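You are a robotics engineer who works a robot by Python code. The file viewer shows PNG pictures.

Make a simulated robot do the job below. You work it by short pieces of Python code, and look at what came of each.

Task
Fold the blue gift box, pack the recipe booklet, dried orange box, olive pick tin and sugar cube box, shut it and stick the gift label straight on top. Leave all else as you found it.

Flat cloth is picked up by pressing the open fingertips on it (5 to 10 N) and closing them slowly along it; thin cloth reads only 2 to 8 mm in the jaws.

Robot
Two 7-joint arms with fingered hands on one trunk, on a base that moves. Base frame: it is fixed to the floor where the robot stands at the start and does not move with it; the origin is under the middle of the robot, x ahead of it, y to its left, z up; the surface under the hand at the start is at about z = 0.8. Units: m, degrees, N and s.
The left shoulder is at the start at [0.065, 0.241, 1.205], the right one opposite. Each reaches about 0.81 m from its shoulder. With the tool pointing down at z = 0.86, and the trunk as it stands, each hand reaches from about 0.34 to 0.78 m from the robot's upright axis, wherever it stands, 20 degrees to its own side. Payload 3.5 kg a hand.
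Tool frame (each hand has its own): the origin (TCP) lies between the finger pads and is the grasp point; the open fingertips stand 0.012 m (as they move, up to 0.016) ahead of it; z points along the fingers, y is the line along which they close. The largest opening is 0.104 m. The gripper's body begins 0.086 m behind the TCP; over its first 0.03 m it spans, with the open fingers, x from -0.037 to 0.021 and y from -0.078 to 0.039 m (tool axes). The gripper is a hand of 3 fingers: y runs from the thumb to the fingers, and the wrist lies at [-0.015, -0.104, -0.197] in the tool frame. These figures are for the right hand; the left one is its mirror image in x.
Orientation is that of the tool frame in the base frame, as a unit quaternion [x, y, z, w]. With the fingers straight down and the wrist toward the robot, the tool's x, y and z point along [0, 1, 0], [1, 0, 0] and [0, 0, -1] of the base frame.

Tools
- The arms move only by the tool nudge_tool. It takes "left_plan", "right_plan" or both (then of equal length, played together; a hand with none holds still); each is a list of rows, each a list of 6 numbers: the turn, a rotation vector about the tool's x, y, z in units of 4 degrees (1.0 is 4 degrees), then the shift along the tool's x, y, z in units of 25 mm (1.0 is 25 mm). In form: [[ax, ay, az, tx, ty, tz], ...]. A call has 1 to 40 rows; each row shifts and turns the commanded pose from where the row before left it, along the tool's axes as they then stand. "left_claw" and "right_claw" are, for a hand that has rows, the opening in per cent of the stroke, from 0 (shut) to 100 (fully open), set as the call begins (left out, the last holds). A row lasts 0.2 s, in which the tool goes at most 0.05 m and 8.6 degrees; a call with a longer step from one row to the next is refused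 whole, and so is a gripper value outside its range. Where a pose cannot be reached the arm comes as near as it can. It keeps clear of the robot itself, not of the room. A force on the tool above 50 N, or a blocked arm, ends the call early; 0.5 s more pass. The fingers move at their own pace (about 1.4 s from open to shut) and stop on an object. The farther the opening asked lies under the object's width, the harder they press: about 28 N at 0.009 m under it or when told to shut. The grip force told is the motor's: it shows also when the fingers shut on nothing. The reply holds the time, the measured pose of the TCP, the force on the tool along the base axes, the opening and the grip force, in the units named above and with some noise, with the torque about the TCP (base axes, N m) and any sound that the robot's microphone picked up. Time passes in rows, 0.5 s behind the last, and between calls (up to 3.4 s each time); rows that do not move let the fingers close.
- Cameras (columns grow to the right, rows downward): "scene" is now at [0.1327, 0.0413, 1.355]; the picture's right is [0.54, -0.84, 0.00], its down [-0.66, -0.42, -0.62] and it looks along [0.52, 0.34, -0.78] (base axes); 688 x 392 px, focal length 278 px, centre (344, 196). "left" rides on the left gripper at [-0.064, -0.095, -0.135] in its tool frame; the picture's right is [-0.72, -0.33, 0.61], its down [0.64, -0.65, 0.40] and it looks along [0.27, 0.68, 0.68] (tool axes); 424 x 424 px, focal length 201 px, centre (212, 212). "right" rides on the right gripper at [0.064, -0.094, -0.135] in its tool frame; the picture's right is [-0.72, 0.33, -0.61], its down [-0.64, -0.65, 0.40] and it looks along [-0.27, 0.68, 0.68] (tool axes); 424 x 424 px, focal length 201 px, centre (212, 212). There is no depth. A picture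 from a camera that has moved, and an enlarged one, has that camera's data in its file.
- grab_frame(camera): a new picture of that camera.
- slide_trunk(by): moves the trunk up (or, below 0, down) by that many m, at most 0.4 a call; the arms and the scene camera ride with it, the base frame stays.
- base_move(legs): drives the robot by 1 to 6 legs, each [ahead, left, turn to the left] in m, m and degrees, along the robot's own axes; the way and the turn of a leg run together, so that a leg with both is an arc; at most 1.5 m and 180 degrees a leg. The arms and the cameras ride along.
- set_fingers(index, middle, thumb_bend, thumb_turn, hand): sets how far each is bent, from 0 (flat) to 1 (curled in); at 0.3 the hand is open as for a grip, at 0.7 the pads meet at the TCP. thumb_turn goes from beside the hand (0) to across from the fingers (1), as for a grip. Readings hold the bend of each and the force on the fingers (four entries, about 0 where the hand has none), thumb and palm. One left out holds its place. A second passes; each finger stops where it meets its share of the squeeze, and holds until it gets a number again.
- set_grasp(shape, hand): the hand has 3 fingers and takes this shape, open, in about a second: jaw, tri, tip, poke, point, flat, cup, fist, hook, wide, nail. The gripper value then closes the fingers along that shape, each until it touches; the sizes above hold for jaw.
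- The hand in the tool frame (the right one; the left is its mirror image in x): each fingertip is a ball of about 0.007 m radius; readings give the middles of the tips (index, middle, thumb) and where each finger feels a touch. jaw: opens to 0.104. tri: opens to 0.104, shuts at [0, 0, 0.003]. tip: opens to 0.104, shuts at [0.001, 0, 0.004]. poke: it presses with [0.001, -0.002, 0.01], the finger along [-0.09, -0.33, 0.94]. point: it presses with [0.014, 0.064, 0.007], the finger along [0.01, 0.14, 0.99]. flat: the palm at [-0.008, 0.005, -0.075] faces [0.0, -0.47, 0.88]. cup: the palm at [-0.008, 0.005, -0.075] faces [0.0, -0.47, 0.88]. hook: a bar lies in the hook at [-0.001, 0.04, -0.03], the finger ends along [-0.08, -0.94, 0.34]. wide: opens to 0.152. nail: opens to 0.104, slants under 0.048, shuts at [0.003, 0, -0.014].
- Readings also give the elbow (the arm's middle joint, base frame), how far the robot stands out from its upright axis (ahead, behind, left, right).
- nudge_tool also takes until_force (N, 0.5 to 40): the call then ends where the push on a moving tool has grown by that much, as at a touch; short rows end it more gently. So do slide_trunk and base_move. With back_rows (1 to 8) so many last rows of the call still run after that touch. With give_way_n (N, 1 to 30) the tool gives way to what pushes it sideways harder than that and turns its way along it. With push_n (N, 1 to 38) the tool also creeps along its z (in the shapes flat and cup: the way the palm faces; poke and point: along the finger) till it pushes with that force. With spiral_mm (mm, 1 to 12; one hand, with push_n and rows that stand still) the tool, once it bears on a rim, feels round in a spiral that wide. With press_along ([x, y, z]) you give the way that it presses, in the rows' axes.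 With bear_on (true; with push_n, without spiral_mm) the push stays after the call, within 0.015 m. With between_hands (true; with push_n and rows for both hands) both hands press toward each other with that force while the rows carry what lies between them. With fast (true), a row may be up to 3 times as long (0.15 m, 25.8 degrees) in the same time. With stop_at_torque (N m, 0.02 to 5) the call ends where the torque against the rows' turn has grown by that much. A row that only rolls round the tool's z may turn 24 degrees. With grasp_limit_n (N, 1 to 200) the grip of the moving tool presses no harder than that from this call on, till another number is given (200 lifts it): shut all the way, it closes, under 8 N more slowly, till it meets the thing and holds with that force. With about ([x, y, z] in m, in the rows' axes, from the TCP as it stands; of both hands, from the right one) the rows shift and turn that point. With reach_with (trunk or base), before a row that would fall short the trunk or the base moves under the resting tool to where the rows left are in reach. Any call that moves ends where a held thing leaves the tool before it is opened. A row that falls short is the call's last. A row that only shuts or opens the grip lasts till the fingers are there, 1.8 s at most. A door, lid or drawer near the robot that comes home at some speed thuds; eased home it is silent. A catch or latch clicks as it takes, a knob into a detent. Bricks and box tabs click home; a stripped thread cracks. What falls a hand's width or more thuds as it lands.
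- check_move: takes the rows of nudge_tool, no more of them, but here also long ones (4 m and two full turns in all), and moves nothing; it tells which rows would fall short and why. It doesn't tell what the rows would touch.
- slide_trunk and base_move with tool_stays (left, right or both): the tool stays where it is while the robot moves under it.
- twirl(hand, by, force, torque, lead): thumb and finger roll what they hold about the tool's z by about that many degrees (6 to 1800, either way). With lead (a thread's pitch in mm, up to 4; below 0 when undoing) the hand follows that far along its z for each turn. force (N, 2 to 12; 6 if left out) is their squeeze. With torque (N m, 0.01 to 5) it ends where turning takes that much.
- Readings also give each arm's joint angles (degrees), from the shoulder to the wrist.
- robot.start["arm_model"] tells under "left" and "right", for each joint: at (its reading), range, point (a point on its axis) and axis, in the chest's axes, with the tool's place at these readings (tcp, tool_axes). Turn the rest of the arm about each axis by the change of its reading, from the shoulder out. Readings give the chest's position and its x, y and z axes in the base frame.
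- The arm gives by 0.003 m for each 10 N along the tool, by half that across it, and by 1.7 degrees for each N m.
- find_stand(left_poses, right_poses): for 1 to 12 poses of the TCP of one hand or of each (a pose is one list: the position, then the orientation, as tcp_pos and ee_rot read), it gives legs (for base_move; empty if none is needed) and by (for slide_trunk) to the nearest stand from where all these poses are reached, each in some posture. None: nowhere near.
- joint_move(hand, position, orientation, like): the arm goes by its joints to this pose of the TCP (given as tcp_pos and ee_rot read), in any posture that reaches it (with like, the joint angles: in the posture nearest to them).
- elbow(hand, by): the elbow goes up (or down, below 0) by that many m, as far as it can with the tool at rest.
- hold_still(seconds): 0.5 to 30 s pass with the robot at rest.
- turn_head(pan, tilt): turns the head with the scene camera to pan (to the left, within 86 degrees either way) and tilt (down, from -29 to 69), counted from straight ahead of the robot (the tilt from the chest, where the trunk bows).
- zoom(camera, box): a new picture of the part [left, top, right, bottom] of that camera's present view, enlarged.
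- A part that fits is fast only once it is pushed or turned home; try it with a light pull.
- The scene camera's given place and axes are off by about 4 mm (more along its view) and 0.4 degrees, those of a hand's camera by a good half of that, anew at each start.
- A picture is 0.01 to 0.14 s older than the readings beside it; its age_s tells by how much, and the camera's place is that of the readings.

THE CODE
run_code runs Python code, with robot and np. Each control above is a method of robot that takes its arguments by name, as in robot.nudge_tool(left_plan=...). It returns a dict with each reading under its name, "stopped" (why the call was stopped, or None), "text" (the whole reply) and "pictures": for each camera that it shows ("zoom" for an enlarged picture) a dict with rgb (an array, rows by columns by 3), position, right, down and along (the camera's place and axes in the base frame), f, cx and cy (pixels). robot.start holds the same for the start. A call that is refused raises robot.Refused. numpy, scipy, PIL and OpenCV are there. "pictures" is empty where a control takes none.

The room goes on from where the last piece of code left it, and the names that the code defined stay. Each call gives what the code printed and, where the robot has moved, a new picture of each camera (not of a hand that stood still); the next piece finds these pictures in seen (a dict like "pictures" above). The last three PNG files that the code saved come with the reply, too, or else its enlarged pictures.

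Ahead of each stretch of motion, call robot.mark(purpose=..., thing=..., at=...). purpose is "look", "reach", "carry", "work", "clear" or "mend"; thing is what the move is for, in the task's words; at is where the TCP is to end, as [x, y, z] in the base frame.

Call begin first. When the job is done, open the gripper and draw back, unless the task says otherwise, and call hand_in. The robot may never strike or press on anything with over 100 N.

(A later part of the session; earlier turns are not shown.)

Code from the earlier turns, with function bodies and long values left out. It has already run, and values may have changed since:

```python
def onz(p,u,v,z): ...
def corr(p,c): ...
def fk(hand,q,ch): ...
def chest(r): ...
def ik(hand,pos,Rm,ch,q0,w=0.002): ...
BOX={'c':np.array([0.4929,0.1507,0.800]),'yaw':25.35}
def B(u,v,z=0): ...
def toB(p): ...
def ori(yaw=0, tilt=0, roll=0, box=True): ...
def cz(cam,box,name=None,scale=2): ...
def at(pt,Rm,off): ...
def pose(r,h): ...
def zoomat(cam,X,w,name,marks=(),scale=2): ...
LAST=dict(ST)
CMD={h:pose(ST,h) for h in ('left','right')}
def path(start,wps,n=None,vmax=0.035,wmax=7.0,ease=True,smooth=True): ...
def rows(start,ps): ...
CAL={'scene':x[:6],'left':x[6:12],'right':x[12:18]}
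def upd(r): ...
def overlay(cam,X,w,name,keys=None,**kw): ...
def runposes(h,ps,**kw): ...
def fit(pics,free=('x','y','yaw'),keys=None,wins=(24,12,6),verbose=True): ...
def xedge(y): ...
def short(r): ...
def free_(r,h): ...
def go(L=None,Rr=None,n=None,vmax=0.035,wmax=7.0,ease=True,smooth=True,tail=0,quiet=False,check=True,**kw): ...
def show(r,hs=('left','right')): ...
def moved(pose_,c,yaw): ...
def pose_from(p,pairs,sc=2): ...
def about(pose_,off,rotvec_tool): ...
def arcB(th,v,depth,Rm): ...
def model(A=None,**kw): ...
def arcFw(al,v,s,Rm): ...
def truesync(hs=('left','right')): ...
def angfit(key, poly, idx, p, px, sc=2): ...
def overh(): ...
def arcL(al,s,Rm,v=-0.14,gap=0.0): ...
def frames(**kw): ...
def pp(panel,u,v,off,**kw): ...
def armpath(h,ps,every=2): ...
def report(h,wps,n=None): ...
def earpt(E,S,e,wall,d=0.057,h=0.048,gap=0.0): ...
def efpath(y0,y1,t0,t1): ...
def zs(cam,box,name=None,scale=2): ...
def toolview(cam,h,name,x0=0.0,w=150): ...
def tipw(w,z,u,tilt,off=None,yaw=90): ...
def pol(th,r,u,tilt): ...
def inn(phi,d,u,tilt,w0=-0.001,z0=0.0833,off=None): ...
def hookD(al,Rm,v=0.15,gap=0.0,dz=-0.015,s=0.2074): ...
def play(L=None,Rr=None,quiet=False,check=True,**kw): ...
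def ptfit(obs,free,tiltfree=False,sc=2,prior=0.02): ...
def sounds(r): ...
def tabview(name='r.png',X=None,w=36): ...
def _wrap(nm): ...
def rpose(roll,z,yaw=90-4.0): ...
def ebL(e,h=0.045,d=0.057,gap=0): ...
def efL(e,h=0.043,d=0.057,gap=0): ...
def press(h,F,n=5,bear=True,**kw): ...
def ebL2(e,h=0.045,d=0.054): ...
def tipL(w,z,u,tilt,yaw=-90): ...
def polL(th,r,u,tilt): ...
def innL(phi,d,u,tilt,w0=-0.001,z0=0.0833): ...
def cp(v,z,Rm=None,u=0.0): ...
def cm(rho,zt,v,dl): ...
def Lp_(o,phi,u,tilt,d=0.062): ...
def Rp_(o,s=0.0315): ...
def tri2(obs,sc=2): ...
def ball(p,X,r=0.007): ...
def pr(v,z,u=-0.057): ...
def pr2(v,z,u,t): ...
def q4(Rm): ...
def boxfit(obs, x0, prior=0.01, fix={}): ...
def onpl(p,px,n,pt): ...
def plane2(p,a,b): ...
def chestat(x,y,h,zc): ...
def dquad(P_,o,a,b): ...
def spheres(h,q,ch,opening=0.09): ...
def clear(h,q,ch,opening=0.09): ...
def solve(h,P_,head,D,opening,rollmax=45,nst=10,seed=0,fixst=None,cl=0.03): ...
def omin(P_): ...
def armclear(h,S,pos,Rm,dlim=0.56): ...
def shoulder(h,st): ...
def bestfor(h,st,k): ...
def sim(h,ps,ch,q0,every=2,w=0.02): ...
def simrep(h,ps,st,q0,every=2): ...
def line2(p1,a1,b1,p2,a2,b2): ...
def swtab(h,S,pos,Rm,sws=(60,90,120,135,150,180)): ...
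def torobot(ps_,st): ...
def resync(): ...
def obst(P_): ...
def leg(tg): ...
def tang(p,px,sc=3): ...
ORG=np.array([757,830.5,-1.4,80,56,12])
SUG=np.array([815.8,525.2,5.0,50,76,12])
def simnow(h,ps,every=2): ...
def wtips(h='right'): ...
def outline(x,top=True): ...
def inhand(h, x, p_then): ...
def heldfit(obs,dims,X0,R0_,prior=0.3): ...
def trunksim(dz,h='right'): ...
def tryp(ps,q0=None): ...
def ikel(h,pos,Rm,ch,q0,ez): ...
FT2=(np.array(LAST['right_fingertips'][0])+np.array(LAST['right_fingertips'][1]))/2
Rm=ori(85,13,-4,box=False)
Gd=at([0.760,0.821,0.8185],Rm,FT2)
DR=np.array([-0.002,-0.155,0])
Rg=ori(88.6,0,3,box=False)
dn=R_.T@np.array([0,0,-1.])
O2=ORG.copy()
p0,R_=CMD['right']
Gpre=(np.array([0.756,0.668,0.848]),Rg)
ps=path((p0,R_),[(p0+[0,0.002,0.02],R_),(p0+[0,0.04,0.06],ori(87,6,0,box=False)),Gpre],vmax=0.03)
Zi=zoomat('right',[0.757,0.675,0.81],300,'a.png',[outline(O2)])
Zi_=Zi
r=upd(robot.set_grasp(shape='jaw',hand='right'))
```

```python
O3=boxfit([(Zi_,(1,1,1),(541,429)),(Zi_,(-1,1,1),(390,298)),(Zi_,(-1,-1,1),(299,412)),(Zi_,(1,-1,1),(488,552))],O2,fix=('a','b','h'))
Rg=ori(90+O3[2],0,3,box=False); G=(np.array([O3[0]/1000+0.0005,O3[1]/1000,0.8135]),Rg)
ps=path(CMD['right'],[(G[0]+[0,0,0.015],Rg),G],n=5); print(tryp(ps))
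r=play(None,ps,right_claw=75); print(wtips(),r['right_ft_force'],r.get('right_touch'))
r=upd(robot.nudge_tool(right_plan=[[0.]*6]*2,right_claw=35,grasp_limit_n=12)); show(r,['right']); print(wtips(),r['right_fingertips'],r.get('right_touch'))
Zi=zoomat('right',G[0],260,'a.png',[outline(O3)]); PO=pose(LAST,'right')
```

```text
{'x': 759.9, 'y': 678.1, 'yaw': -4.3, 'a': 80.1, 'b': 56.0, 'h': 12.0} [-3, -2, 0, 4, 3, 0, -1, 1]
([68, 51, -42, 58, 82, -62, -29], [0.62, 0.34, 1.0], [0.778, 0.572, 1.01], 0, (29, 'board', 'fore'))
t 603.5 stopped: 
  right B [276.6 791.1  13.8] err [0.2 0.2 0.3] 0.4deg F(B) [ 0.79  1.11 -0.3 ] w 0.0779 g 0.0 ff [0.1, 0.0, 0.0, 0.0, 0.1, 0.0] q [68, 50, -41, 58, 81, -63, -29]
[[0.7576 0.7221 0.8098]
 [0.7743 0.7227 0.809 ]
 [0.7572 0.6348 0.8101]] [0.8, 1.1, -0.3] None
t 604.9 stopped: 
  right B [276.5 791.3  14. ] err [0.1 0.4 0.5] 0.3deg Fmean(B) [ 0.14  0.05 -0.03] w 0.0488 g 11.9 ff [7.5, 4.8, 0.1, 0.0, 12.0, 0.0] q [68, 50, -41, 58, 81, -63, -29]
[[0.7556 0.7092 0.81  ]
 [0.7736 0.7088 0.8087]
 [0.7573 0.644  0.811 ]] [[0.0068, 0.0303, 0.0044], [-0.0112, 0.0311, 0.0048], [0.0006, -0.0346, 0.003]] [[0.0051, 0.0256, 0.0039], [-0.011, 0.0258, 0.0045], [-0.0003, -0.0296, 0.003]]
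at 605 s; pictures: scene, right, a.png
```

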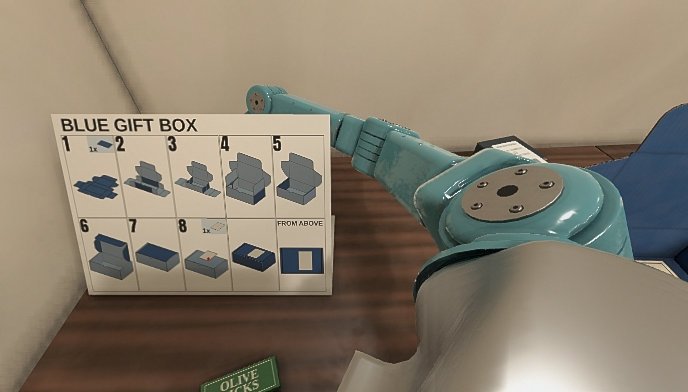

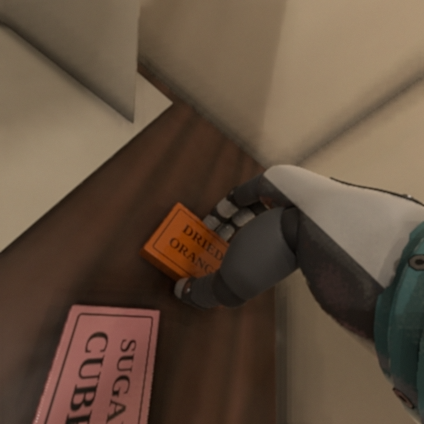

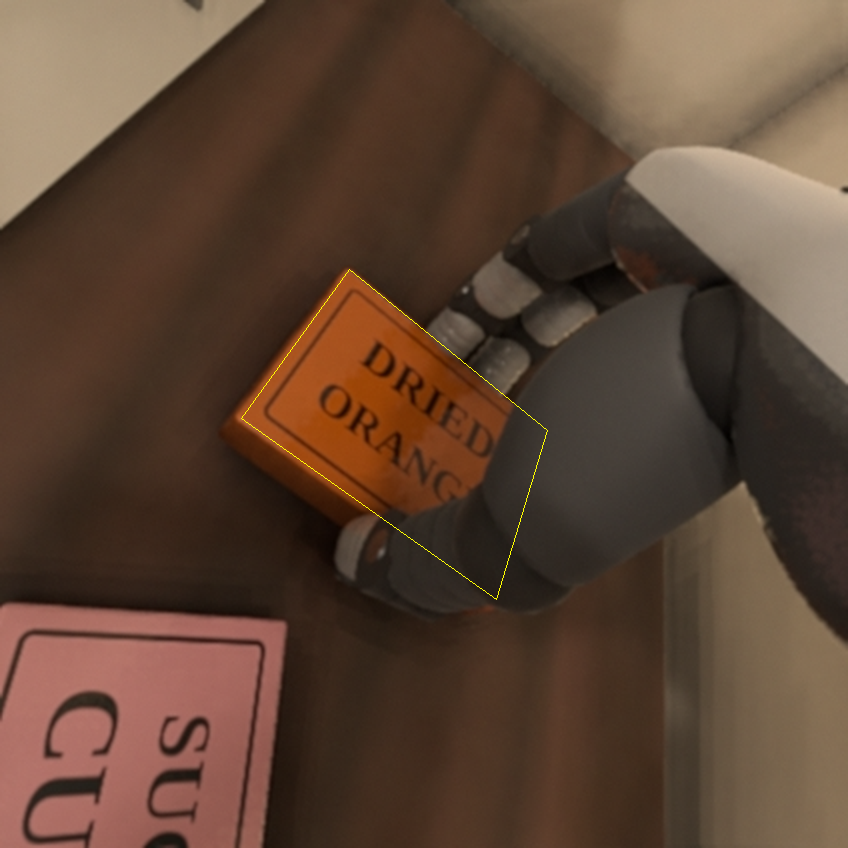

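```python
p0,R_=CMD['right']
OUT=(np.array([0.775,0.585,0.865]),ori(80,0,3,box=False))
ps=path((p0,R_),[(p0+[0.002,-0.006,0.022],R_),OUT],vmax=0.026)
res_=sim('right',ps,chest(LAST),LAST['right_joint angles'],1); q=res_[-1][0]; print(np.round(q),tryp(ps))
st=LAST['robot x, y, heading']
for dz in (0.045,0.09,0.135,0.18):
    ch2=chestat(st[0],st[1],st[2],1.106+dz); q,ep,er,pts=ik('right',OUT[0]+[0,0,dz],OUT[1],ch2,q,w=0.02); print(dz,np.round(q),np.round(pts[3],2),[(round(d*1000),a,b) for d,a,b in clear('right',q,ch2) if b not in('fing','thumb')][0])
Rp=ori(-90,-3,14); ABOVE=(B(0.0,0.04,0.16),Rp)
W_=[(np.array([0.77,0.32,1.125]),ori(35,0,6,box=False)),(np.array([0.66,0.03,1.155]),ori(-35,0,12,box=False)),(B(0.01,0.02,0.32),ori(-80,-3,14)),ABOVE]
ps2=path((OUT[0]+[0,0,0.18],OUT[1]),W_,vmax=0.043,wmax=7.4)+path(ABOVE,[(B(0,0.042,0.018),Rp)])
q=simrep('right',ps2,(st[0],st[1],st[2],1.286),q,3)
```

```text
[ 59.  71. -38.  78.  89. -62. -19.] ([59, 71, -38, 78, 89, -62, -19], [0.63, 0.24, 1.04], [0.782, 0.478, 1.061], 0, (30, 'board', 'fore'))
0.045 [ 59.  68. -40.  72.  88. -63. -21.] [0.62 0.25 1.08] (61, 'back', 'wrist')
0.09 [ 60.  65. -41.  69.  87. -64. -23.] [0.62 0.25 1.12] (61, 'back', 'wrist')
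0.135 [ 61.  62. -42.  65.  86. -65. -24.] [0.61 0.26 1.17] (61, 'back', 'wrist')
0.18 [ 62.  60. -43.  60.  85. -65. -26.] [0.6  0.26 1.21] (61, 'back', 'wrist')
[0.77 0.57 1.05] [ 60  64 -43  66  86 -64 -21] el [0.61 0.24 1.22] wr [0.78 0.46 1.25] ep0 (67, 'back', 'wrist')
[0.77 0.46 1.09] [ 53  92 -51  90  94 -51   2] el [0.59 0.12 1.29] wr [0.75 0.35 1.28] ep0 (80, 'back', 'hand')
[0.77 0.35 1.12] [ 57 113 -62 103  96 -43  19] el [0.54 0.05 1.35] wr [0.72 0.26 1.31] ep0 (93, 'back', 'hand')
[0.76 0.26 1.13] [ 62 128 -71 111  91 -41  35] el [0.48 0.   1.38] wr [0.68 0.19 1.33] ep0 (113, 'back', 'hand')
[0.74 0.18 1.14] [ 71 142 -77 118  83 -47  51] el [ 0.41 -0.03  1.38] wr [0.63 0.12 1.34] ep0 (151, 'back', 'hand')
[0.7  0.1  1.15] [115 147 -77 124  64 -88  51] el [ 0.38 -0.05  1.21] wr [0.59 0.08 1.34] ep0 (202, 'back', 'hand')
[0.66 0.03 1.15] [ 138  147  -70  125   47 -115   46] el [ 0.4  -0.01  1.13] wr [0.55 0.04 1.35] ep9 (249, 'back', 'hand')
[ 0.58 -0.04  1.15] [ 123  147  -65  111   50 -115   55] el [ 0.38 -0.04  1.18] wr [ 0.58 -0.01  1.37] ep83 (261, 'back', 'hand')
[ 0.5  -0.09  1.13] [ 170  147  -41  127   -3 -115    2] el [0.44 0.09 1.05] wr [ 0.43 -0.05  1.3 ] ep73 (310, 'board', 'upper')
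[ 0.48 -0.09  1.07] [ 170  147  -37  119  -10 -115    4] el [0.43 0.08 1.05] wr [ 0.42 -0.09  1.27] ep86 (311, 'board', 'upper')
[ 0.48 -0.07  0.96] [ 170  147  -29  102  -12 -115    2] el [0.43 0.08 1.05] wr [ 0.42 -0.15  1.21] ep103 (313, 'board', 'upper')
[ 0.48 -0.07  0.89] [ 170  147  -18   88  -11 -109   -4] el [0.42 0.08 1.05] wr [ 0.4  -0.18  1.13] ep101 (314, 'board', 'upper')
[ 0.48 -0.07  0.82] [ 170   95   76  115   -1  -55 -104] el [0.57 0.09 1.24] wr [0.41 0.03 1.01] ep0 (309, 'back', 'upper')
at 605 s; pictures: none, as the robot has not moved
```

```python
ch2=chestat(st[0],st[1],st[2],1.286)
def after_trunk(OUT,via):
    ps=path(CMD['right'],via+[OUT],vmax=0.026); q=sim('right',ps,chest(LAST),LAST['right_joint angles'],1)[-1][0]; c0=tryp(ps)[-1]; cs=[]
    for dz in (0.045,0.09,0.135,0.18):
        c_=chestat(st[0],st[1],st[2],1.106+dz); q,ep,er,pts=ik('right',OUT[0]+[0,0,dz],OUT[1],c_,q,w=0.02); cs.append(round([x for x in clear('right',q,c_) if x[2] not in('fing','thumb')][0][0]*1000))
    return ps,q,c0,cs
for OUT,W1 in (((np.array([0.785,0.60,0.895]),ori(45,0,22,box=False)),(np.array([0.76,0.33,1.14]),ori(-10,0,28,box=False))),
               ((np.array([0.785,0.60,0.90]),ori(30,0,28,box=False)),(np.array([0.76,0.33,1.145]),ori(-15,0,30,box=False))),
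               ((np.array([0.78,0.60,0.93]),ori(60,0,10,box=False)),(np.array([0.76,0.35,1.17]),ori(-5,0,20,box=False)))):
    ps,q,c0,cs=after_trunk(OUT,[(p0+[0.002,-0.006,0.022],R_)]); print(np.round(q),c0,cs)
    W_=[W1,(np.array([0.66,0.02,1.165]),ori(-55,0,24,box=False)),(B(0.01,0.02,0.32),ori(-85,-3,16)),ABOVE]
    ps2=path((OUT[0]+[0,0,0.18],OUT[1]),W_,vmax=0.043,wmax=7.4)+path(ABOVE,[(B(0,0.042,0.018),Rp)])
    rs=sim('right',ps2,ch2,q,1)
    for q,el,wr,ep,p in rs[::5]+rs[-1:]: print('   ',np.round(p,2),np.round(q).astype(int),np.round(el,2),round(ep*1000))
```

```text
[ 59.  63. -41.  67.  79. -59.  19.] (31, 'board', 'fore') [40, 40, 40, 40]
    [0.78 0.59 1.08] [ 57  67 -40  71  79 -57  24] [0.61 0.22 1.22] 0
    [0.77 0.44 1.12] [ 47 106 -53 108  70 -41  81] [0.56 0.08 1.34] 0
    [0.75 0.27 1.15] [ 66 132 -73 127  61 -50 107] [ 0.46 -0.01  1.38] 0
    [0.7  0.09 1.16] [ 140  147  -78  132   45 -109   69] [0.4  0.   1.12] 0
    [ 0.57 -0.05  1.15] [ 170  147  -54  128    6 -115   20] [0.44 0.09 1.06] 65
    [ 0.48 -0.09  1.06] [ 170  147  -36  118  -11 -115    6] [0.43 0.08 1.05] 87
    [ 0.48 -0.07  0.92] [ 170  147  -24   96  -12 -115   -1] [0.43 0.08 1.05] 99
    [ 0.48 -0.07  0.82] [ 170   95   76  115   -1  -55 -104] [0.57 0.09 1.24] 0
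[ 54.  68. -40.  77.  71. -53.  45.] (31, 'board', 'fore') [44, 44, 44, 44]
    [0.78 0.58 1.09] [ 51  72 -40  81  70 -52  51] [0.6  0.2  1.22] 0
    [0.77 0.41 1.13] [ 49 113 -56 115  61 -43 103] [0.54 0.06 1.36] 0
    [0.74 0.23 1.15] [ 73 138 -76 130  60 -56 110] [ 0.42 -0.03  1.36] 0
    [0.68 0.05 1.16] [ 143  147  -74  130   41 -115   65] [0.4  0.01 1.11] 6
    [ 0.53 -0.07  1.14] [ 170  147  -46  128    1 -115   13] [0.44 0.09 1.05] 72
    [ 0.48 -0.08  1.02] [ 170  147  -33  112  -12 -115    4] [0.43 0.08 1.05] 94
    [ 0.48 -0.07  0.89] [ 170  147  -18   88  -11 -109   -4] [0.42 0.08 1.05] 101
    [ 0.48 -0.07  0.82] [ 170   95   76  115   -1  -55 -104] [0.57 0.09 1.24] 0
[ 70.  61. -45.  64.  78. -69.   2.] (31, 'board', 'fore') [53, 53, 53, 53]
    [0.78 0.59 1.11] [ 69  63 -45  68  77 -68   7] [0.61 0.25 1.24] 0
    [0.77 0.48 1.15] [ 61  91 -47  98  73 -63  53] [0.59 0.13 1.29] 0
    [0.76 0.35 1.17] [ 64 117 -58 118  69 -62  89] [0.52 0.03 1.36] 0
    [0.72 0.17 1.17] [ 91 143 -76 131  63 -75  94] [ 0.39 -0.05  1.3 ] 0
    [0.64 0.   1.16] [ 132  147  -68  123   44 -115   70] [ 0.39 -0.02  1.15] 36
    [ 0.49 -0.09  1.12] [ 170  147  -40  127   -9 -115    8] [0.43 0.09 1.05] 75
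    [ 0.48 -0.07  0.96] [ 170  147  -29  102  -12 -115    2] [0.43 0.08 1.05] 103
    [ 0.48 -0.07  0.83] [170 147  -3  72  -9 -93 -16] [0.42 0.08 1.05] 100
    [ 0.48 -0.07  0.82] [ 170   95   76  115   -1  -55 -104] [0.57 0.09 1.24] 0
at 605 s; pictures: none, as the robot has not moved
```

```python
OUT=(np.array([0.778,0.59,0.87]),ori(70,0,8,box=False))
psO,qO,c0,cs=after_trunk(OUT,[(p0+[0.002,-0.006,0.022],R_)]); print(np.round(qO),c0,cs,np.round(fk('right',qO,ch2)[2][3],3))
W_=[(np.array([0.765,0.33,1.14]),ori(15,0,16,box=False)),(np.array([0.66,0.02,1.165]),ori(-50,0,20,box=False)),(B(0.01,0.02,0.32),ori(-85,-3,16)),ABOVE]
ps2=path((OUT[0]+[0,0,0.18],OUT[1]),W_,vmax=0.043,wmax=7.4)+path(ABOVE,[(B(0,0.042,0.018),Rp)])
for ez in (1.15,1.12):
    q=ikel('right',OUT[0]+[0,0,0.18],OUT[1],ch2,qO,ez); print(np.round(q),[(round(d*1000),a,b) for d,a,b in clear('right',q,ch2) if b not in('fing','thumb')][0])
    rs=sim('right',ps2,ch2,q,1)
    for q,el,wr,ep,p in rs[::4]+rs[-1:]: print('   ',np.round(p,2),np.round(q).astype(int),np.round(el,2),round(ep*1000))
```

```text
[ 63.  60. -43.  60.  84. -64. -14.] (30, 'board', 'fore') [58, 58, 58, 58] [0.604 0.264 1.214]
[ 52.  39.   7.  60.  46. -86. -25.] (58, 'back', 'hand')
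    [0.78 0.58 1.06] [ 49  41   7  65  48 -86 -20] [0.57 0.31 1.14] 0
    [0.77 0.46 1.11] [ 19  56  25  94  56 -88  14] [0.57 0.18 1.14] 0
    [0.77 0.34 1.14] [-13  57  59 111  56 -94  36] [0.53 0.09 1.14] 0
    [0.74 0.21 1.15] [-36  47  86 122  54 -99  52] [0.47 0.02 1.14] 0
    [0.7  0.08 1.16] [ -48   33  104  128   52 -104   62] [ 0.39 -0.02  1.15] 0
    [ 0.61 -0.02  1.16] [ -56   17  114  133   52 -108   73] [ 0.3  -0.04  1.15] 0
    [ 0.49 -0.09  1.12] [ -56   -6  117  138   48 -108   79] [0.18 0.   1.14] 0
    [ 0.48 -0.08  0.98] [-33 -17 103 137  18 -97  71] [0.17 0.1  1.05] 0
    [ 0.48 -0.07  0.89] [ -5 -17 114 127   1 -81  49] [0.23 0.21 0.99] 0
    [ 0.48 -0.07  0.82] [  9 -13 124 115  -4 -65  36] [0.27 0.27 0.99] 0
[ 53.  29.  23.  64.  30. -92. -32.] (58, 'board', 'fore')
    [0.78 0.58 1.06] [ 52  31  22  65  32 -93 -28] [0.55 0.35 1.13] 0
    [0.77 0.46 1.11] [ 26  48  29  94  47 -96   7] [0.56 0.22 1.11] 0
    [0.77 0.34 1.14] [-10  56  58 111  54 -96  35] [0.54 0.1  1.14] 0
    [0.74 0.21 1.15] [ -36   47   86  122   54 -100   51] [0.47 0.03 1.14] 0
    [0.7  0.08 1.16] [ -48   33  104  128   52 -104   62] [ 0.39 -0.02  1.15] 0
    [ 0.61 -0.02  1.16] [ -56   17  114  133   52 -108   73] [ 0.3  -0.04  1.15] 0
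    [ 0.49 -0.09  1.12] [ -56   -6  117  138   48 -108   79] [0.18 0.   1.14] 0
    [ 0.48 -0.08  0.98] [-33 -17 103 137  18 -97  71] [0.17 0.1  1.05] 0
    [ 0.48 -0.07  0.89] [ -5 -17 114 127   1 -81  49] [0.23 0.21 0.99] 0
    [ 0.48 -0.07  0.82] [  9 -13 124 115  -4 -65  36] [0.27 0.27 0.99] 0
at 605 s; pictures: none, as the robot has not moved
```

```python
robot.mark(purpose='carry',thing='dried orange box',at=B(0,0.042,0.018).tolist())
r=play(None,psO); print(r['right_elbow'],r['right_fingertips'])
trunksim(0.18)
assert r['right_gripper_width']>0.045
r=upd(robot.slide_trunk(by=0.18)); print(r['stopped'],r['right_tcp_pos'],r['right_elbow'],r['right_joint angles'],r['right_finger forces'])
r=upd(robot.elbow(hand='right',by=1.15-r['right_elbow'][2])); resync(); print(r['time_s'],r['stopped'],r['right_tcp_pos'],r['right_elbow'],r['right_joint angles'],r['right_finger forces'])
ps2=path(CMD['right'],W_,vmax=0.043,wmax=7.4); full=ps2+path(ABOVE,[(B(0,0.042,0.018),Rp)]); print(len(ps2))
print(robot.check_move(right_plan=rows(CMD['right'],full))['text'])
rs=sim('right',full,chest(LAST),LAST['right_joint angles'],1)
for q,el,wr,ep,p in rs[::4]+rs[-1:]: print('   ',np.round(p,2),np.round(q).astype(int),np.round(el,2),round(ep*1000))
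```

```text
t 606.8 stopped: 
  right B [294.1 704.5  71. ] err [-0.8  1.5  1. ] 0.2deg F(B) [-0.4 -0.2  0.1] w 0.0483 g 12.0 ff [7.5, 4.6, 0.1, 0.0, 12.0, 0.1] q [59, 71, -38, 78, 87, -61, -6]
[0.6313, 0.2435, 1.037] [[0.0069, 0.0308, 0.0043], [-0.0106, 0.0301, 0.0047], [0.0006, -0.0346, 0.003]]
0.0 [ 59  70 -38  76  87 -61  -8] [0.63 0.25 1.04] (59, 'back', 'hand')
0.045 [ 60  68 -39  73  86 -62  -9] [0.62 0.25 1.08] (59, 'back', 'hand')
0.09 [ 61  65 -41  69  85 -63 -11] [0.62 0.25 1.12] (59, 'back', 'hand')
0.135 [ 62  62 -42  65  84 -64 -12] [0.61 0.26 1.17] (59, 'back', 'hand')
0.18 [ 63  60 -43  60  83 -64 -14] [0.6  0.26 1.21] (59, 'back', 'hand')
None [0.7783, 0.5891, 1.0498] [0.5987, 0.2752, 1.1881] [55.7, 52.8, -23.1, 60.6, 70.2, -72.6, -15.6] [7.5, 4.6, 0.0, 0.1, 12.0, 0.1]
610.5 None [0.7774, 0.5922, 1.0508] [0.573, 0.3191, 1.1524] [52.5, 39.3, 4.2, 60.6, 47.7, -85.1, -23.3] [7.2, 4.6, 0.1, 0.1, 11.9, 0.0]
30
right hand would fall short: row 28 (row 28: the arm would meet the robot's body; short by 0.016 m and 0.0 degrees; another posture of the arm reaches the last pose; with reach_with the robot looks for a place from which the rows are in reach)
right fingertips at the last pose, as now bent (base frame): [[0.483, -0.099, 0.815], [0.466, -0.099, 0.811], [0.476, -0.034, 0.818]]
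    [0.78 0.58 1.06] [ 49  42   4  66  50 -86 -18] [0.57 0.3  1.14] 0
    [0.77 0.46 1.11] [ 19  57  23  95  57 -87  15] [0.57 0.18 1.14] 0
    [0.77 0.34 1.14] [-13  58  59 111  56 -94  37] [0.54 0.09 1.14] 0
    [0.74 0.21 1.15] [ -37   48   86  123   54 -100   52] [0.48 0.02 1.14] 0
    [0.7  0.08 1.16] [ -49   34  104  129   53 -104   63] [ 0.4  -0.02  1.15] 0
    [ 0.61 -0.02  1.16] [ -56   17  115  133   53 -108   74] [ 0.3  -0.04  1.15] 0
    [ 0.49 -0.09  1.12] [ -56   -6  118  139   49 -109   80] [ 0.18 -0.    1.14] 0
    [ 0.48 -0.08  0.98] [-33 -17 103 138  18 -97  71] [0.17 0.1  1.05] 0
    [ 0.48 -0.07  0.89] [ -4 -17 115 128   1 -81  48] [0.23 0.22 0.99] 0
    [ 0.48 -0.07  0.82] [ 10 -13 125 116  -4 -66  35] [0.28 0.27 0.98] 0
at 611 s; pictures: scene, right, left
```

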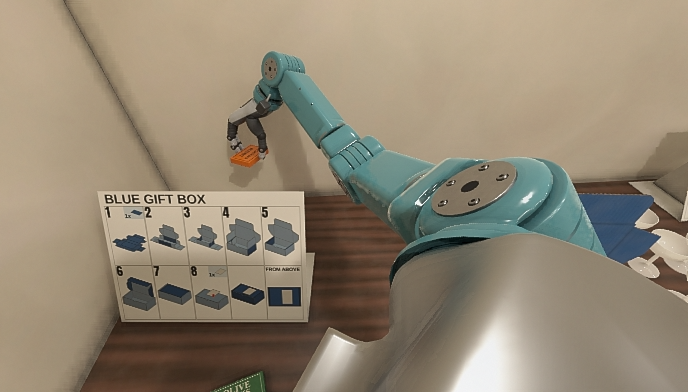

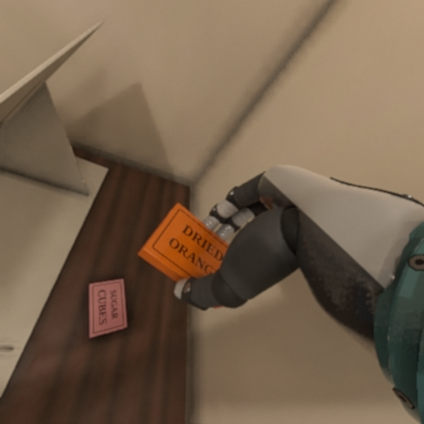

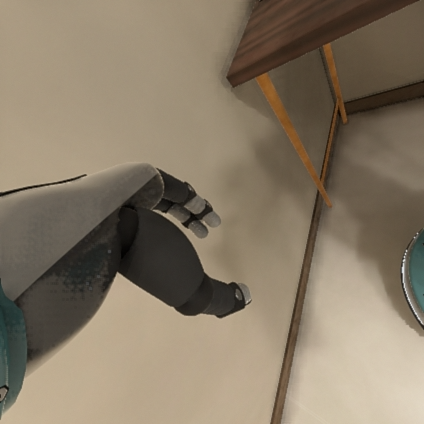

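```python
def chkps(ps,h='right'):
    out=[]
    t=robot.check_move(**{h+'_plan':rows(CMD[h],ps[:40])})['text'].split('\n')[0]; return t[:230]
def showsim(ps,ev=5):
    rs=sim('right',ps,chest(LAST),LAST['right_joint angles'],1)
    for q,el,wr,ep,p in rs[::ev]+rs[-1:]: print('   ',np.round(p,2),np.round(q).astype(int),np.round(el,2),np.round(wr,2),round(ep*1000))
RpA=ori(90,0,3)
WA=[(np.array([0.765,0.33,1.13]),ori(60,0,5,box=False)),(np.array([0.65,0.05,1.15]),ori(65,0,3,box=False)),(B(0.01,0.05,0.31),ori(85,0,3)),(B(0,0.042,0.16),RpA)]
fullA=path(CMD['right'],WA,vmax=0.043,wmax=7.4)+path(WA[-1],[(B(0,0.042,0.018),RpA)]); print('A',len(fullA),chkps(fullA)); showsim(fullA)
RpB=ori(-90,0,14)
WB=[W_[0],(np.array([0.66,0.0,1.165]),ori(-50,0,20,box=False)),(B(0.01,-0.03,0.32),ori(-85,0,16)),(B(0.0,0.0,0.15),RpB)]
fullB=path(CMD['right'],WB,vmax=0.043,wmax=7.4)+path(WB[-1],[(B(0,0.035,0.06),RpB),(B(0,0.04,0.018),RpB)]); print('B',len(fullB),chkps(fullB))
```

```text
A 32 right hand would fall short: row 20, 21 (row 20: joint 1, 6 at its end (1 is at the shoulder); short by 0.025 m and 2.0 degrees; another posture of the arm reaches the last pose; with reach_with the robot looks for a place from wh
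    [0.78 0.58 1.06] [ 50  42   4  65  51 -86 -21] [0.58 0.3  1.15] [0.78 0.46 1.25] 0
    [0.77 0.4  1.12] [  7  64  36  92  73 -90 -10] [0.57 0.14 1.16] [0.75 0.29 1.31] 0
    [0.74 0.22 1.14] [ -34   55   86   98   85 -100  -23] [0.51 0.03 1.16] [0.72 0.11 1.34] 0
    [0.65 0.05 1.15] [ -57   37  111   95  101 -108  -44] [ 0.4  -0.04  1.18] [ 0.63 -0.06  1.35] 0
    [ 0.49 -0.06  1.11] [ -66    9  111   97  112 -115  -81] [ 0.25 -0.05  1.19] [ 0.49 -0.16  1.3 ] 12
    [ 0.48 -0.07  0.96] [ -60    8   91   85   99 -108 -106] [ 0.26 -0.03  1.16] [ 0.5  -0.17  1.16] 0
    [ 0.48 -0.07  0.83] [ -50   12   80   67   88  -98 -121] [ 0.29 -0.01  1.11] [ 0.5  -0.17  1.03] 0
    [ 0.48 -0.07  0.82] [ -49   12   79   64   87  -97 -123] [ 0.29 -0.01  1.11] [ 0.5  -0.17  1.01] 0
B 37 right hand would fall short: row 31 (row 31: the arm would meet the robot's body; short by 0.01 m and 0.0 degrees; another posture of the arm reaches the last pose; with reach_with the robot looks for a place from which the rows a
at 611 s; pictures: scene
```

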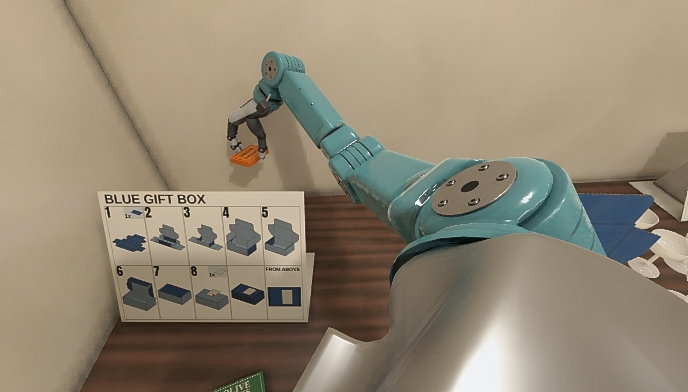

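```python
def lidclear(C,Rr):
    m=model(); out=[]
    for k in('lid','tuck','dL','dR'):
        Pp=m[k]; pts=np.concatenate([np.linspace(Pp[i],Pp[i+1],8) for i in range(len(Pp)-1)]); cen=pts.mean(0); pts=np.concatenate([pts,(pts+cen)/2,[cen]])
        out.append((np.linalg.norm(C[:,None]-pts[None],axis=2).min(1)-Rr))
    return np.min(out,0)
def showsim(ps,ev=4,h='right'):
    ch=chest(LAST); rs=sim(h,ps,ch,LAST[h+'_joint angles'],1); worst=(1,)
    for i,(q,el,wr,ep,p) in enumerate(rs):
        C,Rr,N,_,_=spheres(h,q,ch,0.06); d=lidclear(C,Rr); j=d.argmin(); worst=min(worst,(round(d[j],3),N[j],i))
        if i%ev==0 or i==len(rs)-1: print('   ',np.round(p,2),np.round(q).astype(int),np.round(el,2),np.round(wr,2),round(ep*1000),round(d[j]*1000),N[j])
    print('worst',worst)
WA=[(np.array([0.75,0.34,1.10]),ori(55,0,5,box=False)),(np.array([0.60,0.15,1.06]),ori(62,0,3,box=False)),(np.array([0.485,0.03,1.01]),ori(80,0,3,box=False)),(B(0,0.042,0.14),RpA)]
psA=path(CMD['right'],WA,vmax=0.043,wmax=7.4)
fullA=psA+path(WA[-1],[(B(0,0.042,0.018),RpA)]); print('A',len(fullA),chkps(fullA)); showsim(fullA,3)
```

```text
A 29 every row is in reach
    [0.78 0.57 1.06] [ 49  42   4  65  51 -86 -20] [0.58 0.3  1.15] [0.78 0.46 1.25] 0 221 upper
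    [0.77 0.47 1.09] [ 24  58  18  87  65 -87  -8] [0.58 0.19 1.15] [0.76 0.36 1.28] 0 135 upper
    [0.75 0.36 1.1 ] [ -7  58  50 101  70 -91  -5] [0.55 0.11 1.14] [0.72 0.26 1.29] 0 72 upper
    [0.71 0.27 1.09] [-29  49  74 111  78 -93 -12] [0.49 0.04 1.13] [0.68 0.17 1.29] 0 46 upper
    [0.63 0.19 1.07] [-42  30  88 122  87 -95 -24] [ 0.39 -0.    1.11] [0.61 0.08 1.27] 0 83 fore
    [0.55 0.11 1.05] [-49  12  97 123  98 -99 -46] [ 0.29 -0.02  1.11] [0.54 0.   1.24] 0 65 thumb
    [0.49 0.03 1.01] [ -56    2   97  113  103 -105  -75] [ 0.23 -0.02  1.13] [ 0.49 -0.08  1.21] 0 44 hand
    [ 0.48 -0.05  0.95] [ -59    7   91   89   98 -107 -103] [ 0.25 -0.03  1.15] [ 0.5  -0.16  1.15] 0 31 wrist
    [ 0.48 -0.07  0.91] [ -56    9   86   79   94 -104 -112] [ 0.26 -0.03  1.14] [ 0.5  -0.17  1.1 ] 0 14 wrist
    [ 0.48 -0.07  0.83] [ -50   12   80   67   88  -98 -122] [ 0.29 -0.01  1.11] [ 0.5  -0.17  1.03] 0 12 wrist
    [ 0.48 -0.07  0.82] [ -49   12   79   64   87  -97 -123] [ 0.29 -0.01  1.11] [ 0.5  -0.17  1.01] 0 13 wrist
worst (np.float64(0.012), 'wrist', 27)
at 611 s; pictures: scene
```

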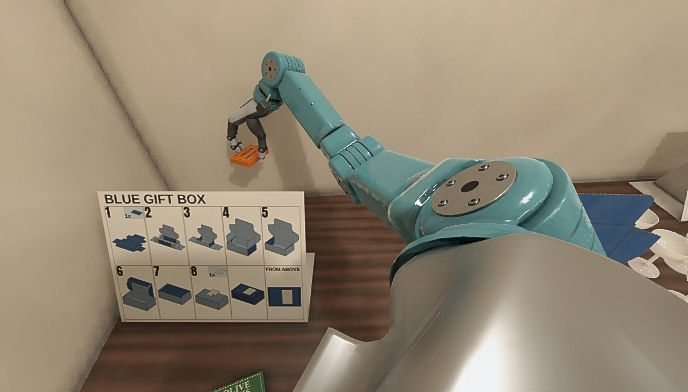

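```python
RpA=ori(90,0,0)
WA=[(np.array([0.75,0.34,1.10]),ori(55,0,5,box=False)),(np.array([0.60,0.15,1.06]),ori(62,0,2,box=False)),(np.array([0.48,0.03,1.01]),ori(80,0,0,box=False)),(B(-0.005,0.041,0.125),RpA)]
psA=path(CMD['right'],WA,vmax=0.043,wmax=7.4); print(chkps(psA+path(WA[-1],[(B(-0.005,0.041,0.018),RpA)])))
r=play(None,psA); print(r['right_elbow'],r['right_fingertips'])
Zt=overlay('right',B(0,0,0.02),424,'a.png',keys=('base','F','Bk','oL','lid','dL'))
```

```text
every row is in reach
t 615.5 stopped: 
  right B [ -5.4  40.1 123.5] err [-0.4 -0.9 -1.5] 0.2deg F(B) [ 0.51 -0.59 -0.3 ] w 0.0489 g 11.9 ff [7.9, 4.1, 0.0, 0.0, 11.9, 0.0] q [-53, 6, 93, 83, 91, -109, -112]
[0.2536, -0.0173, 1.1235] [[0.0069, 0.0308, 0.0043], [-0.0104, 0.0297, 0.0041], [0.0006, -0.0346, 0.003]]
at 616 s; pictures: scene, right, a.png
```

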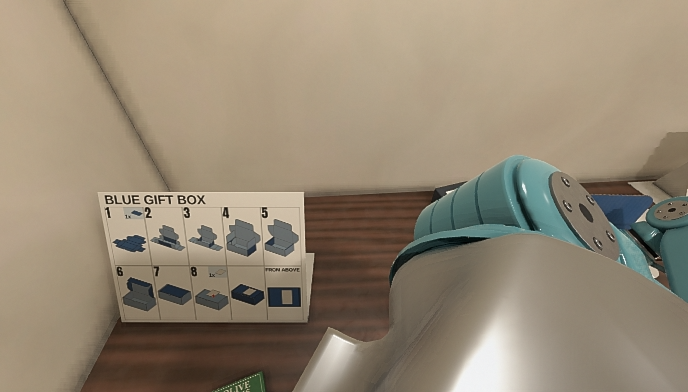

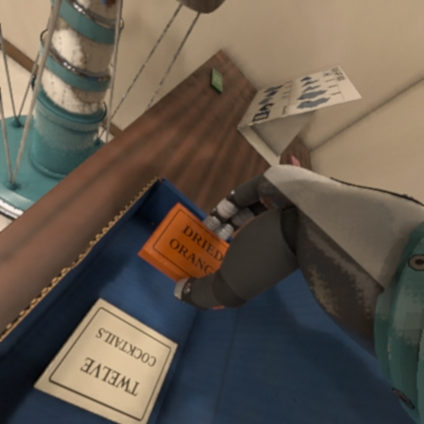

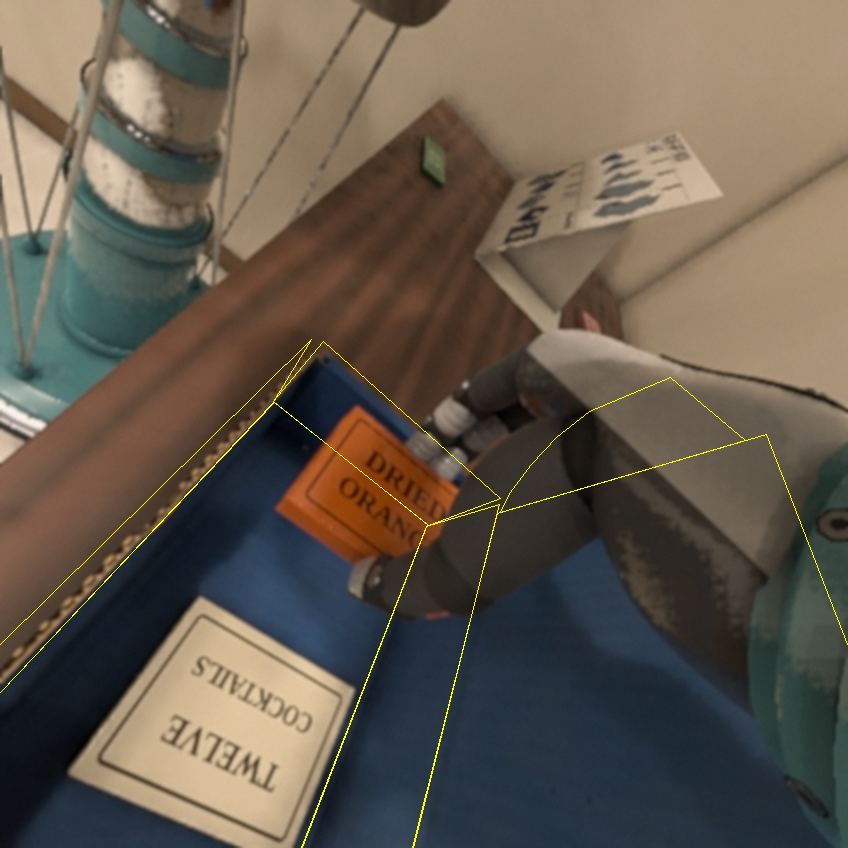

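```python
Zt=cz('right',[0,150,274,424],'a.png')
for px in [(201,597),(355,689),(68,773)]: print('booklet',np.round(toB(onz(corr(seen['right'],CAL['right']),px[0]/2,px[1]/2,0.8+0.0095))*1000,1))
```

```text
booklet [-37.2  -9.8   9.5]
booklet [68.3 -9.2  9.5]
booklet [-37.8 -84.2   9.5]
at 616 s; pictures: a.png
```

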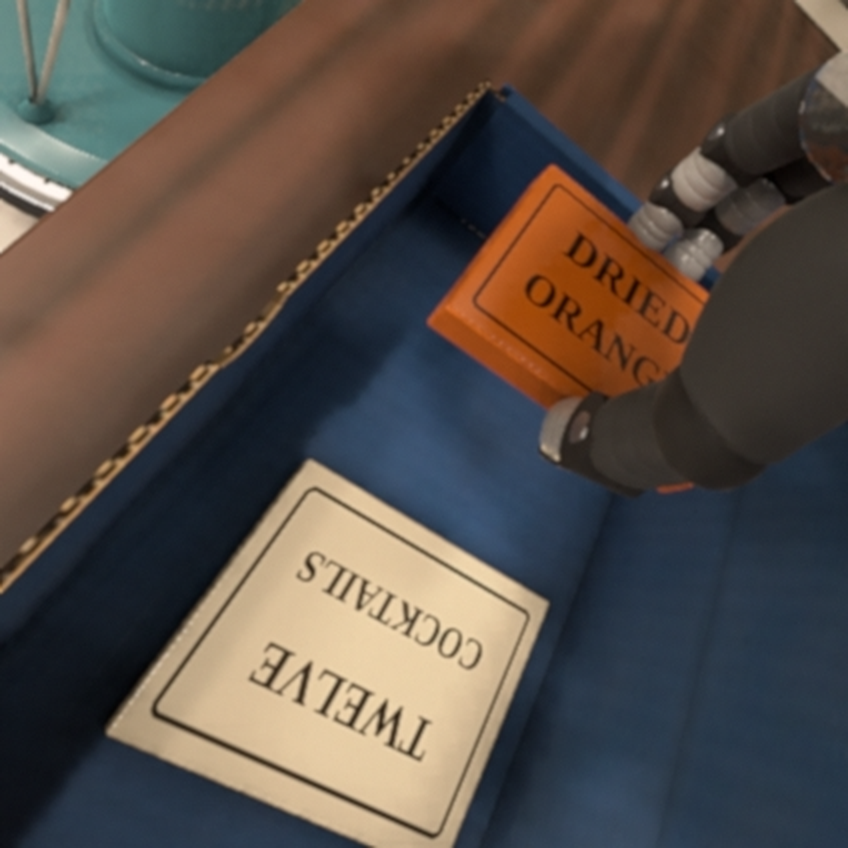

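```python
for nm_,px,z_ in (('floor FL corner',(424,190),0.803),('wall top inner',(503,97),0.884),('wall top outer',(508,87),0.884),('F top left',(487,84),0.879),('back floor line',(612,492),0.803),('back floor line',(483,840),0.803)): print(nm_,np.round(toB(onz(Zt,px[0]/2,px[1]/2,z_))*1000,1))
```

```text
floor FL corner [-68.5 104.1   3. ]
wall top inner [-69.6 105.7  84. ]
wall top outer [-70.7 111.2  84. ]
F top left [-77.1 109.9  79. ]
back floor line [80.6 40.8  3. ]
back floor line [ 81.9 -74.4   3. ]
at 616 s; pictures: none, as the robot has not moved
```

```python
ps=path(CMD['right'],[(B(-0.002,0.039,0.08),RpA),(B(0.0,0.039,0.027),RpA)],vmax=0.028)
r=play(None,ps)
r=play(None,[(B(0.0,0.039,z_),RpA) for z_ in (0.022,0.018,0.015,0.012)],until_force=2.5)
print(r['right_ft_force'],r.get('right_touch'))
truesync(('right',)); p0,R_=CMD['right']; print(np.round(toB(p0)*1000,1))
Zt=overlay('right',B(0,0,0.02),424,'a.png',keys=('base','F','Bk','oL'))
```

```text
t 617.1 stopped: 
  right B [-0.6 38.7 25.6] err [-0.6 -0.3 -1.4] 0.3deg F(B) [ 0.09  1.   -1.  ] w 0.0489 g 11.2 ff [7.9, 4.1, 0.1, 0.0, 12.0, 0.1] q [-47, 10, 86, 66, 83, -100, -125]
t 618.5 stopped: stopped in row 4 (right hand): the force on the tool changed by as much as was asked; the 
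  right B [-0.5 39.1 17.5] err [-0.5  0.1  5.5] 0.3deg F(B) [0.8  0.31 1.3 ] w 0.0487 g 12.0 ff [8.1, 4.0, 0.0, 0.1, 12.2, 0.0] q [-46, 10, 85, 64, 83, -99, -126]
[0.8, 0.3, 1.3] [[0.0063, 0.0247, 0.0032], [-0.0103, 0.0256, 0.0037], [-0.0011, -0.0297, 0.0028]]
[ 0.5 37.7 18.1]
at 618 s; pictures: scene, right, a.png
```

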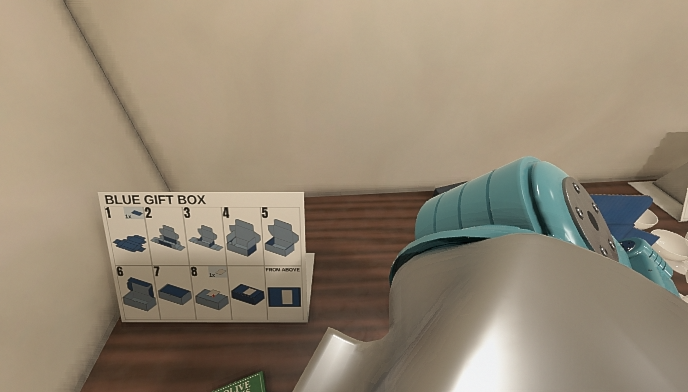

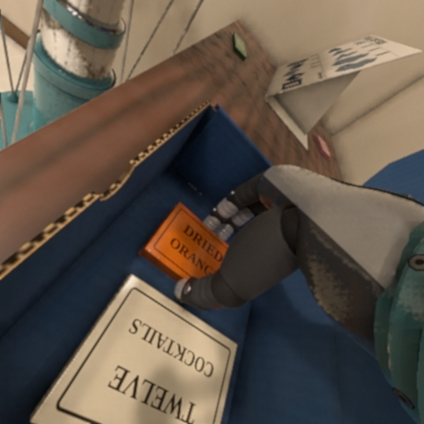

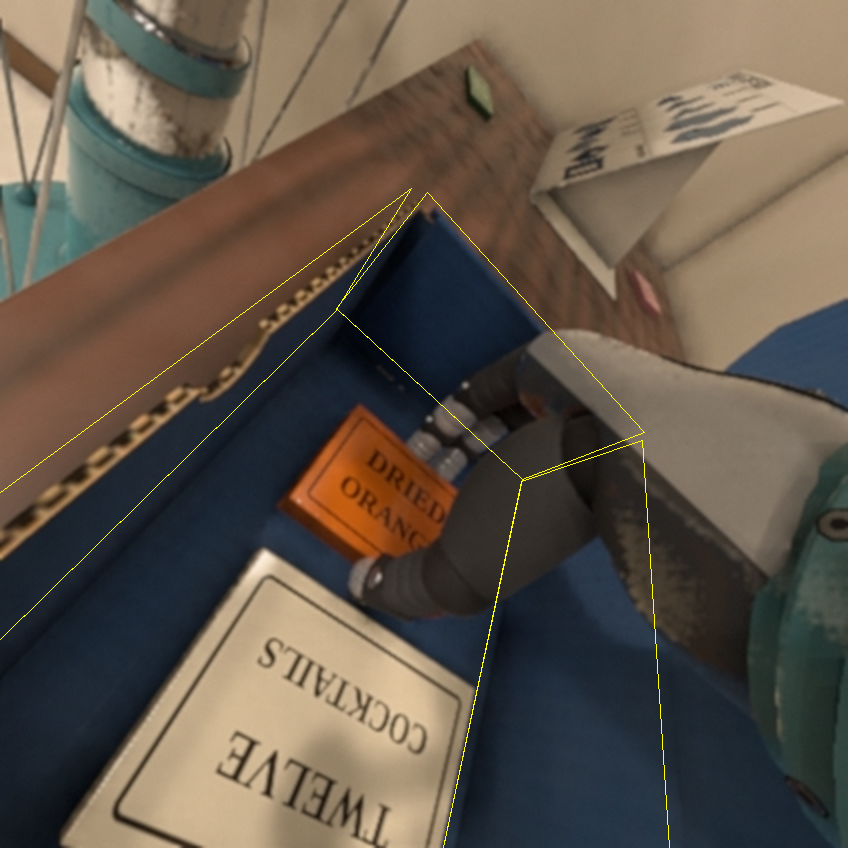

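```python
BOX['c'][:2]=[0.480,-0.114]
p0,R_=CMD['right']
OLI2=np.array([324.7,544.1,22.5,39.6,100.1,11.8])
def planR(roll,hd=5):
    Rg=ori(hd,1.5,roll,box=False); G=(np.array([0.8158,0.5252-0.002,0.8135]),Rg)
    W=[(p0+[-0.005,0,0.11],R_),(np.array([0.48,0.03,1.01]),ori(75,0,0,box=False)),(np.array([0.61,0.16,1.04]),ori(45,0,6,box=False)),(np.array([0.76,0.36,0.98]),ori(15,0,roll,box=False)),(G[0]+[-0.005,-0.02,0.06],Rg),(G[0]+[0,0,0.028],Rg)]
    return G,[(p0,R_)]*2+path((p0,R_),W,vmax=0.045,wmax=7.4)
for roll in (12,20):
    G,psR=planR(roll); print(roll,len(psR),chkps(psR+[G])); ch=chest(LAST); showsim(psR+[G],5); print(tryp(psR+[G]))
RgL=ori(22.5,0,0,box=False); GL=(np.array([0.3247,0.5441,0.8135]),RgL)
WL=[(np.array([0.08,0.69,0.90]),ori(42,0,0,box=False)),(np.array([0.27,0.60,0.89]),ori(27,0,0,box=False)),(GL[0]+[0,0,0.03],RgL)]
psL=path(CMD['left'],WL,n=24); print(chkps(psL+[GL],'left')); showsim(psL+[GL],4,'left')
```

```text
12 27 every row is in reach
    [ 0.48 -0.07  0.82] [ -47   11   84   64   84  -98 -126] [ 0.29 -0.    1.1 ] [ 0.49 -0.18  1.02] 0 27 wrist
    [ 0.47 -0.07  0.94] [ -58    5   91   85   97 -105 -109] [ 0.25 -0.03  1.14] [ 0.48 -0.17  1.14] 0 44 wrist
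    [0.52 0.08 1.03] [-50   2  98 126  97 -97 -50] [ 0.24 -0.    1.11] [ 0.49 -0.02  1.22] 0 62 hand
    [0.67 0.22 1.03] [-35  27  76 126  66 -87   2] [0.39 0.02 1.08] [0.6  0.13 1.22] 0 89 fore
    [0.77 0.38 0.97] [-10  41  37 108  34 -77  38] [0.49 0.11 1.07] [0.68 0.3  1.16] 0 61 upper
    [0.81 0.51 0.86] [ 22  32   7  69   7 -58  51] [0.51 0.26 1.05] [0.71 0.45 1.04] 0 155 upper
    [0.82 0.52 0.81] [ 26  29   5  57   5 -49  51] [0.5  0.28 1.05] [0.71 0.46 1.  ] 0 175 upper
worst (np.float64(0.027), 'wrist', 0)
([26, 29, 5, 57, 5, -49, 51], [0.5, 0.28, 1.05], [0.711, 0.459, 1.001], 0, (9, 'board', 'fore'))
20 27 every row is in reach
    [ 0.48 -0.07  0.82] [ -47   11   84   64   84  -98 -126] [ 0.29 -0.    1.1 ] [ 0.49 -0.18  1.02] 0 27 wrist
    [ 0.47 -0.07  0.94] [ -58    5   91   85   97 -105 -109] [ 0.25 -0.03  1.14] [ 0.48 -0.17  1.14] 0 44 wrist
    [0.52 0.08 1.03] [-50   2  98 126  97 -97 -50] [ 0.24 -0.    1.11] [ 0.49 -0.02  1.22] 0 62 hand
    [0.67 0.22 1.03] [-35  27  77 125  68 -86   1] [0.39 0.02 1.08] [0.61 0.12 1.22] 0 85 fore
    [0.77 0.38 0.97] [-11  37  42 106  40 -73  34] [0.47 0.11 1.06] [0.68 0.27 1.15] 0 66 upper
    [0.81 0.51 0.86] [ 19  29  16  71  12 -53  46] [0.49 0.25 1.04] [0.71 0.42 1.03] 0 151 upper
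    [0.82 0.52 0.81] [ 23  27  14  59  10 -44  45] [0.49 0.27 1.04] [0.71 0.43 0.99] 0 169 upper
worst (np.float64(0.027), 'wrist', 0)
([23, 27, 14, 59, 10, -44, 45], [0.49, 0.27, 1.04], [0.714, 0.433, 0.991], 0, (24, 'board', 'fore'))
every row is in reach
    [-0.1   0.64  0.86] [-52  31  14 139  25 -46   6] [-0.35  0.35  1.12] [-0.18  0.56  1.06] 0 781 upper
    [-0.02  0.68  0.89] [-29  29   2 140  22 -66   6] [-0.3   0.41  1.05] [-0.1   0.61  1.08] 0 760 cam
    [0.06 0.69 0.9 ] [ -9  25 -14 136  16 -77   9] [-0.24  0.47  1.01] [-0.02  0.63  1.1 ] 0 716 cam
    [0.15 0.67 0.9 ] [  3  18 -29 128  10 -81  11] [-0.18  0.51  0.99] [0.05 0.62 1.1 ] 0 657 cam
    [0.23 0.63 0.89] [ 11  10 -43 120   4 -82  15] [-0.12  0.52  0.99] [0.13 0.59 1.09] 0 578 cam
    [0.3  0.58 0.88] [ 18   4 -56 109   1 -78  21] [-0.07  0.53  0.99] [0.19 0.55 1.07] 0 508 cam
    [0.32 0.54 0.81] [ 20   2 -66  94  -2 -66  29] [-0.06  0.53  1.  ] [0.22 0.52 1.01] 0 467 cam
worst (np.float64(0.467), 'cam', 23)
at 618 s; pictures: scene
```

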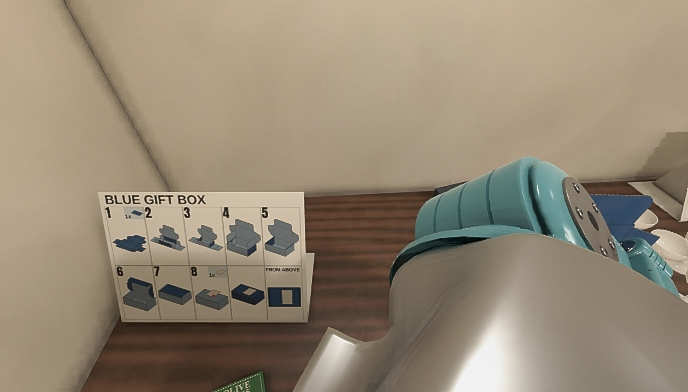

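```python
G,psR=planR(19,9); G=(G[0]+[0.0005,-0.002,0],G[1]); print(tryp(psR+[G]))
psL=path(CMD['left'],WL,n=len(psR))
robot.mark(purpose='reach',thing='olive pick tin and sugar cube box',at=GL[0].tolist())
r=play(psL,psR,right_claw=65,left_claw=56); print(r['right_elbow'],r['left_elbow'],[(round(d*1000),a,b) for d,a,b in clear('right',r['right_joint angles'],chest(r))[:3]])
ZiR=zoomat('right',G[0],240,'a.png',[outline(SUG)]+list(wtips()))
ZiL=zoomat('left',GL[0],240,'b.png',[outline(OLI2)]+list(wtips('left')))
```

```text
([23, 29, 12, 58, 15, -43, 40], [0.5, 0.27, 1.04], [0.72, 0.427, 0.992], 0, (30, 'board', 'fore'))
t 624.3 stopped: 
  left B [-162.2  656.3   45.5] err [-0.3 -0.2  2. ] 0.3deg F(B) [-0.39 -0.9  -0.7 ] w 0.057 g 0.1 ff [0.1, 0.0, 0.1, 0.0, 0.0, 0.0] q [16, -1, -60, 99, -4, -71, 22]
  right B [328.6 640.7  41.8] err [-0.8  0.2  0.3] 0.3deg F(B) [ 1.   -0.09  0.3 ] w 0.0687 g 0.2 ff [0.0, 0.1, 0.0, 0.1, 0.0, 0.0] q [22, 29, 14, 64, 15, -48, 40]
[0.4951, 0.2589, 1.0448] [-0.0528, 0.5067, 0.9929] [(8, 'back', 'fing'), (29, 'board', 'fore'), (30, 'board', 'fore')]
at 624 s; pictures: scene, right, left, a.png, b.png
```

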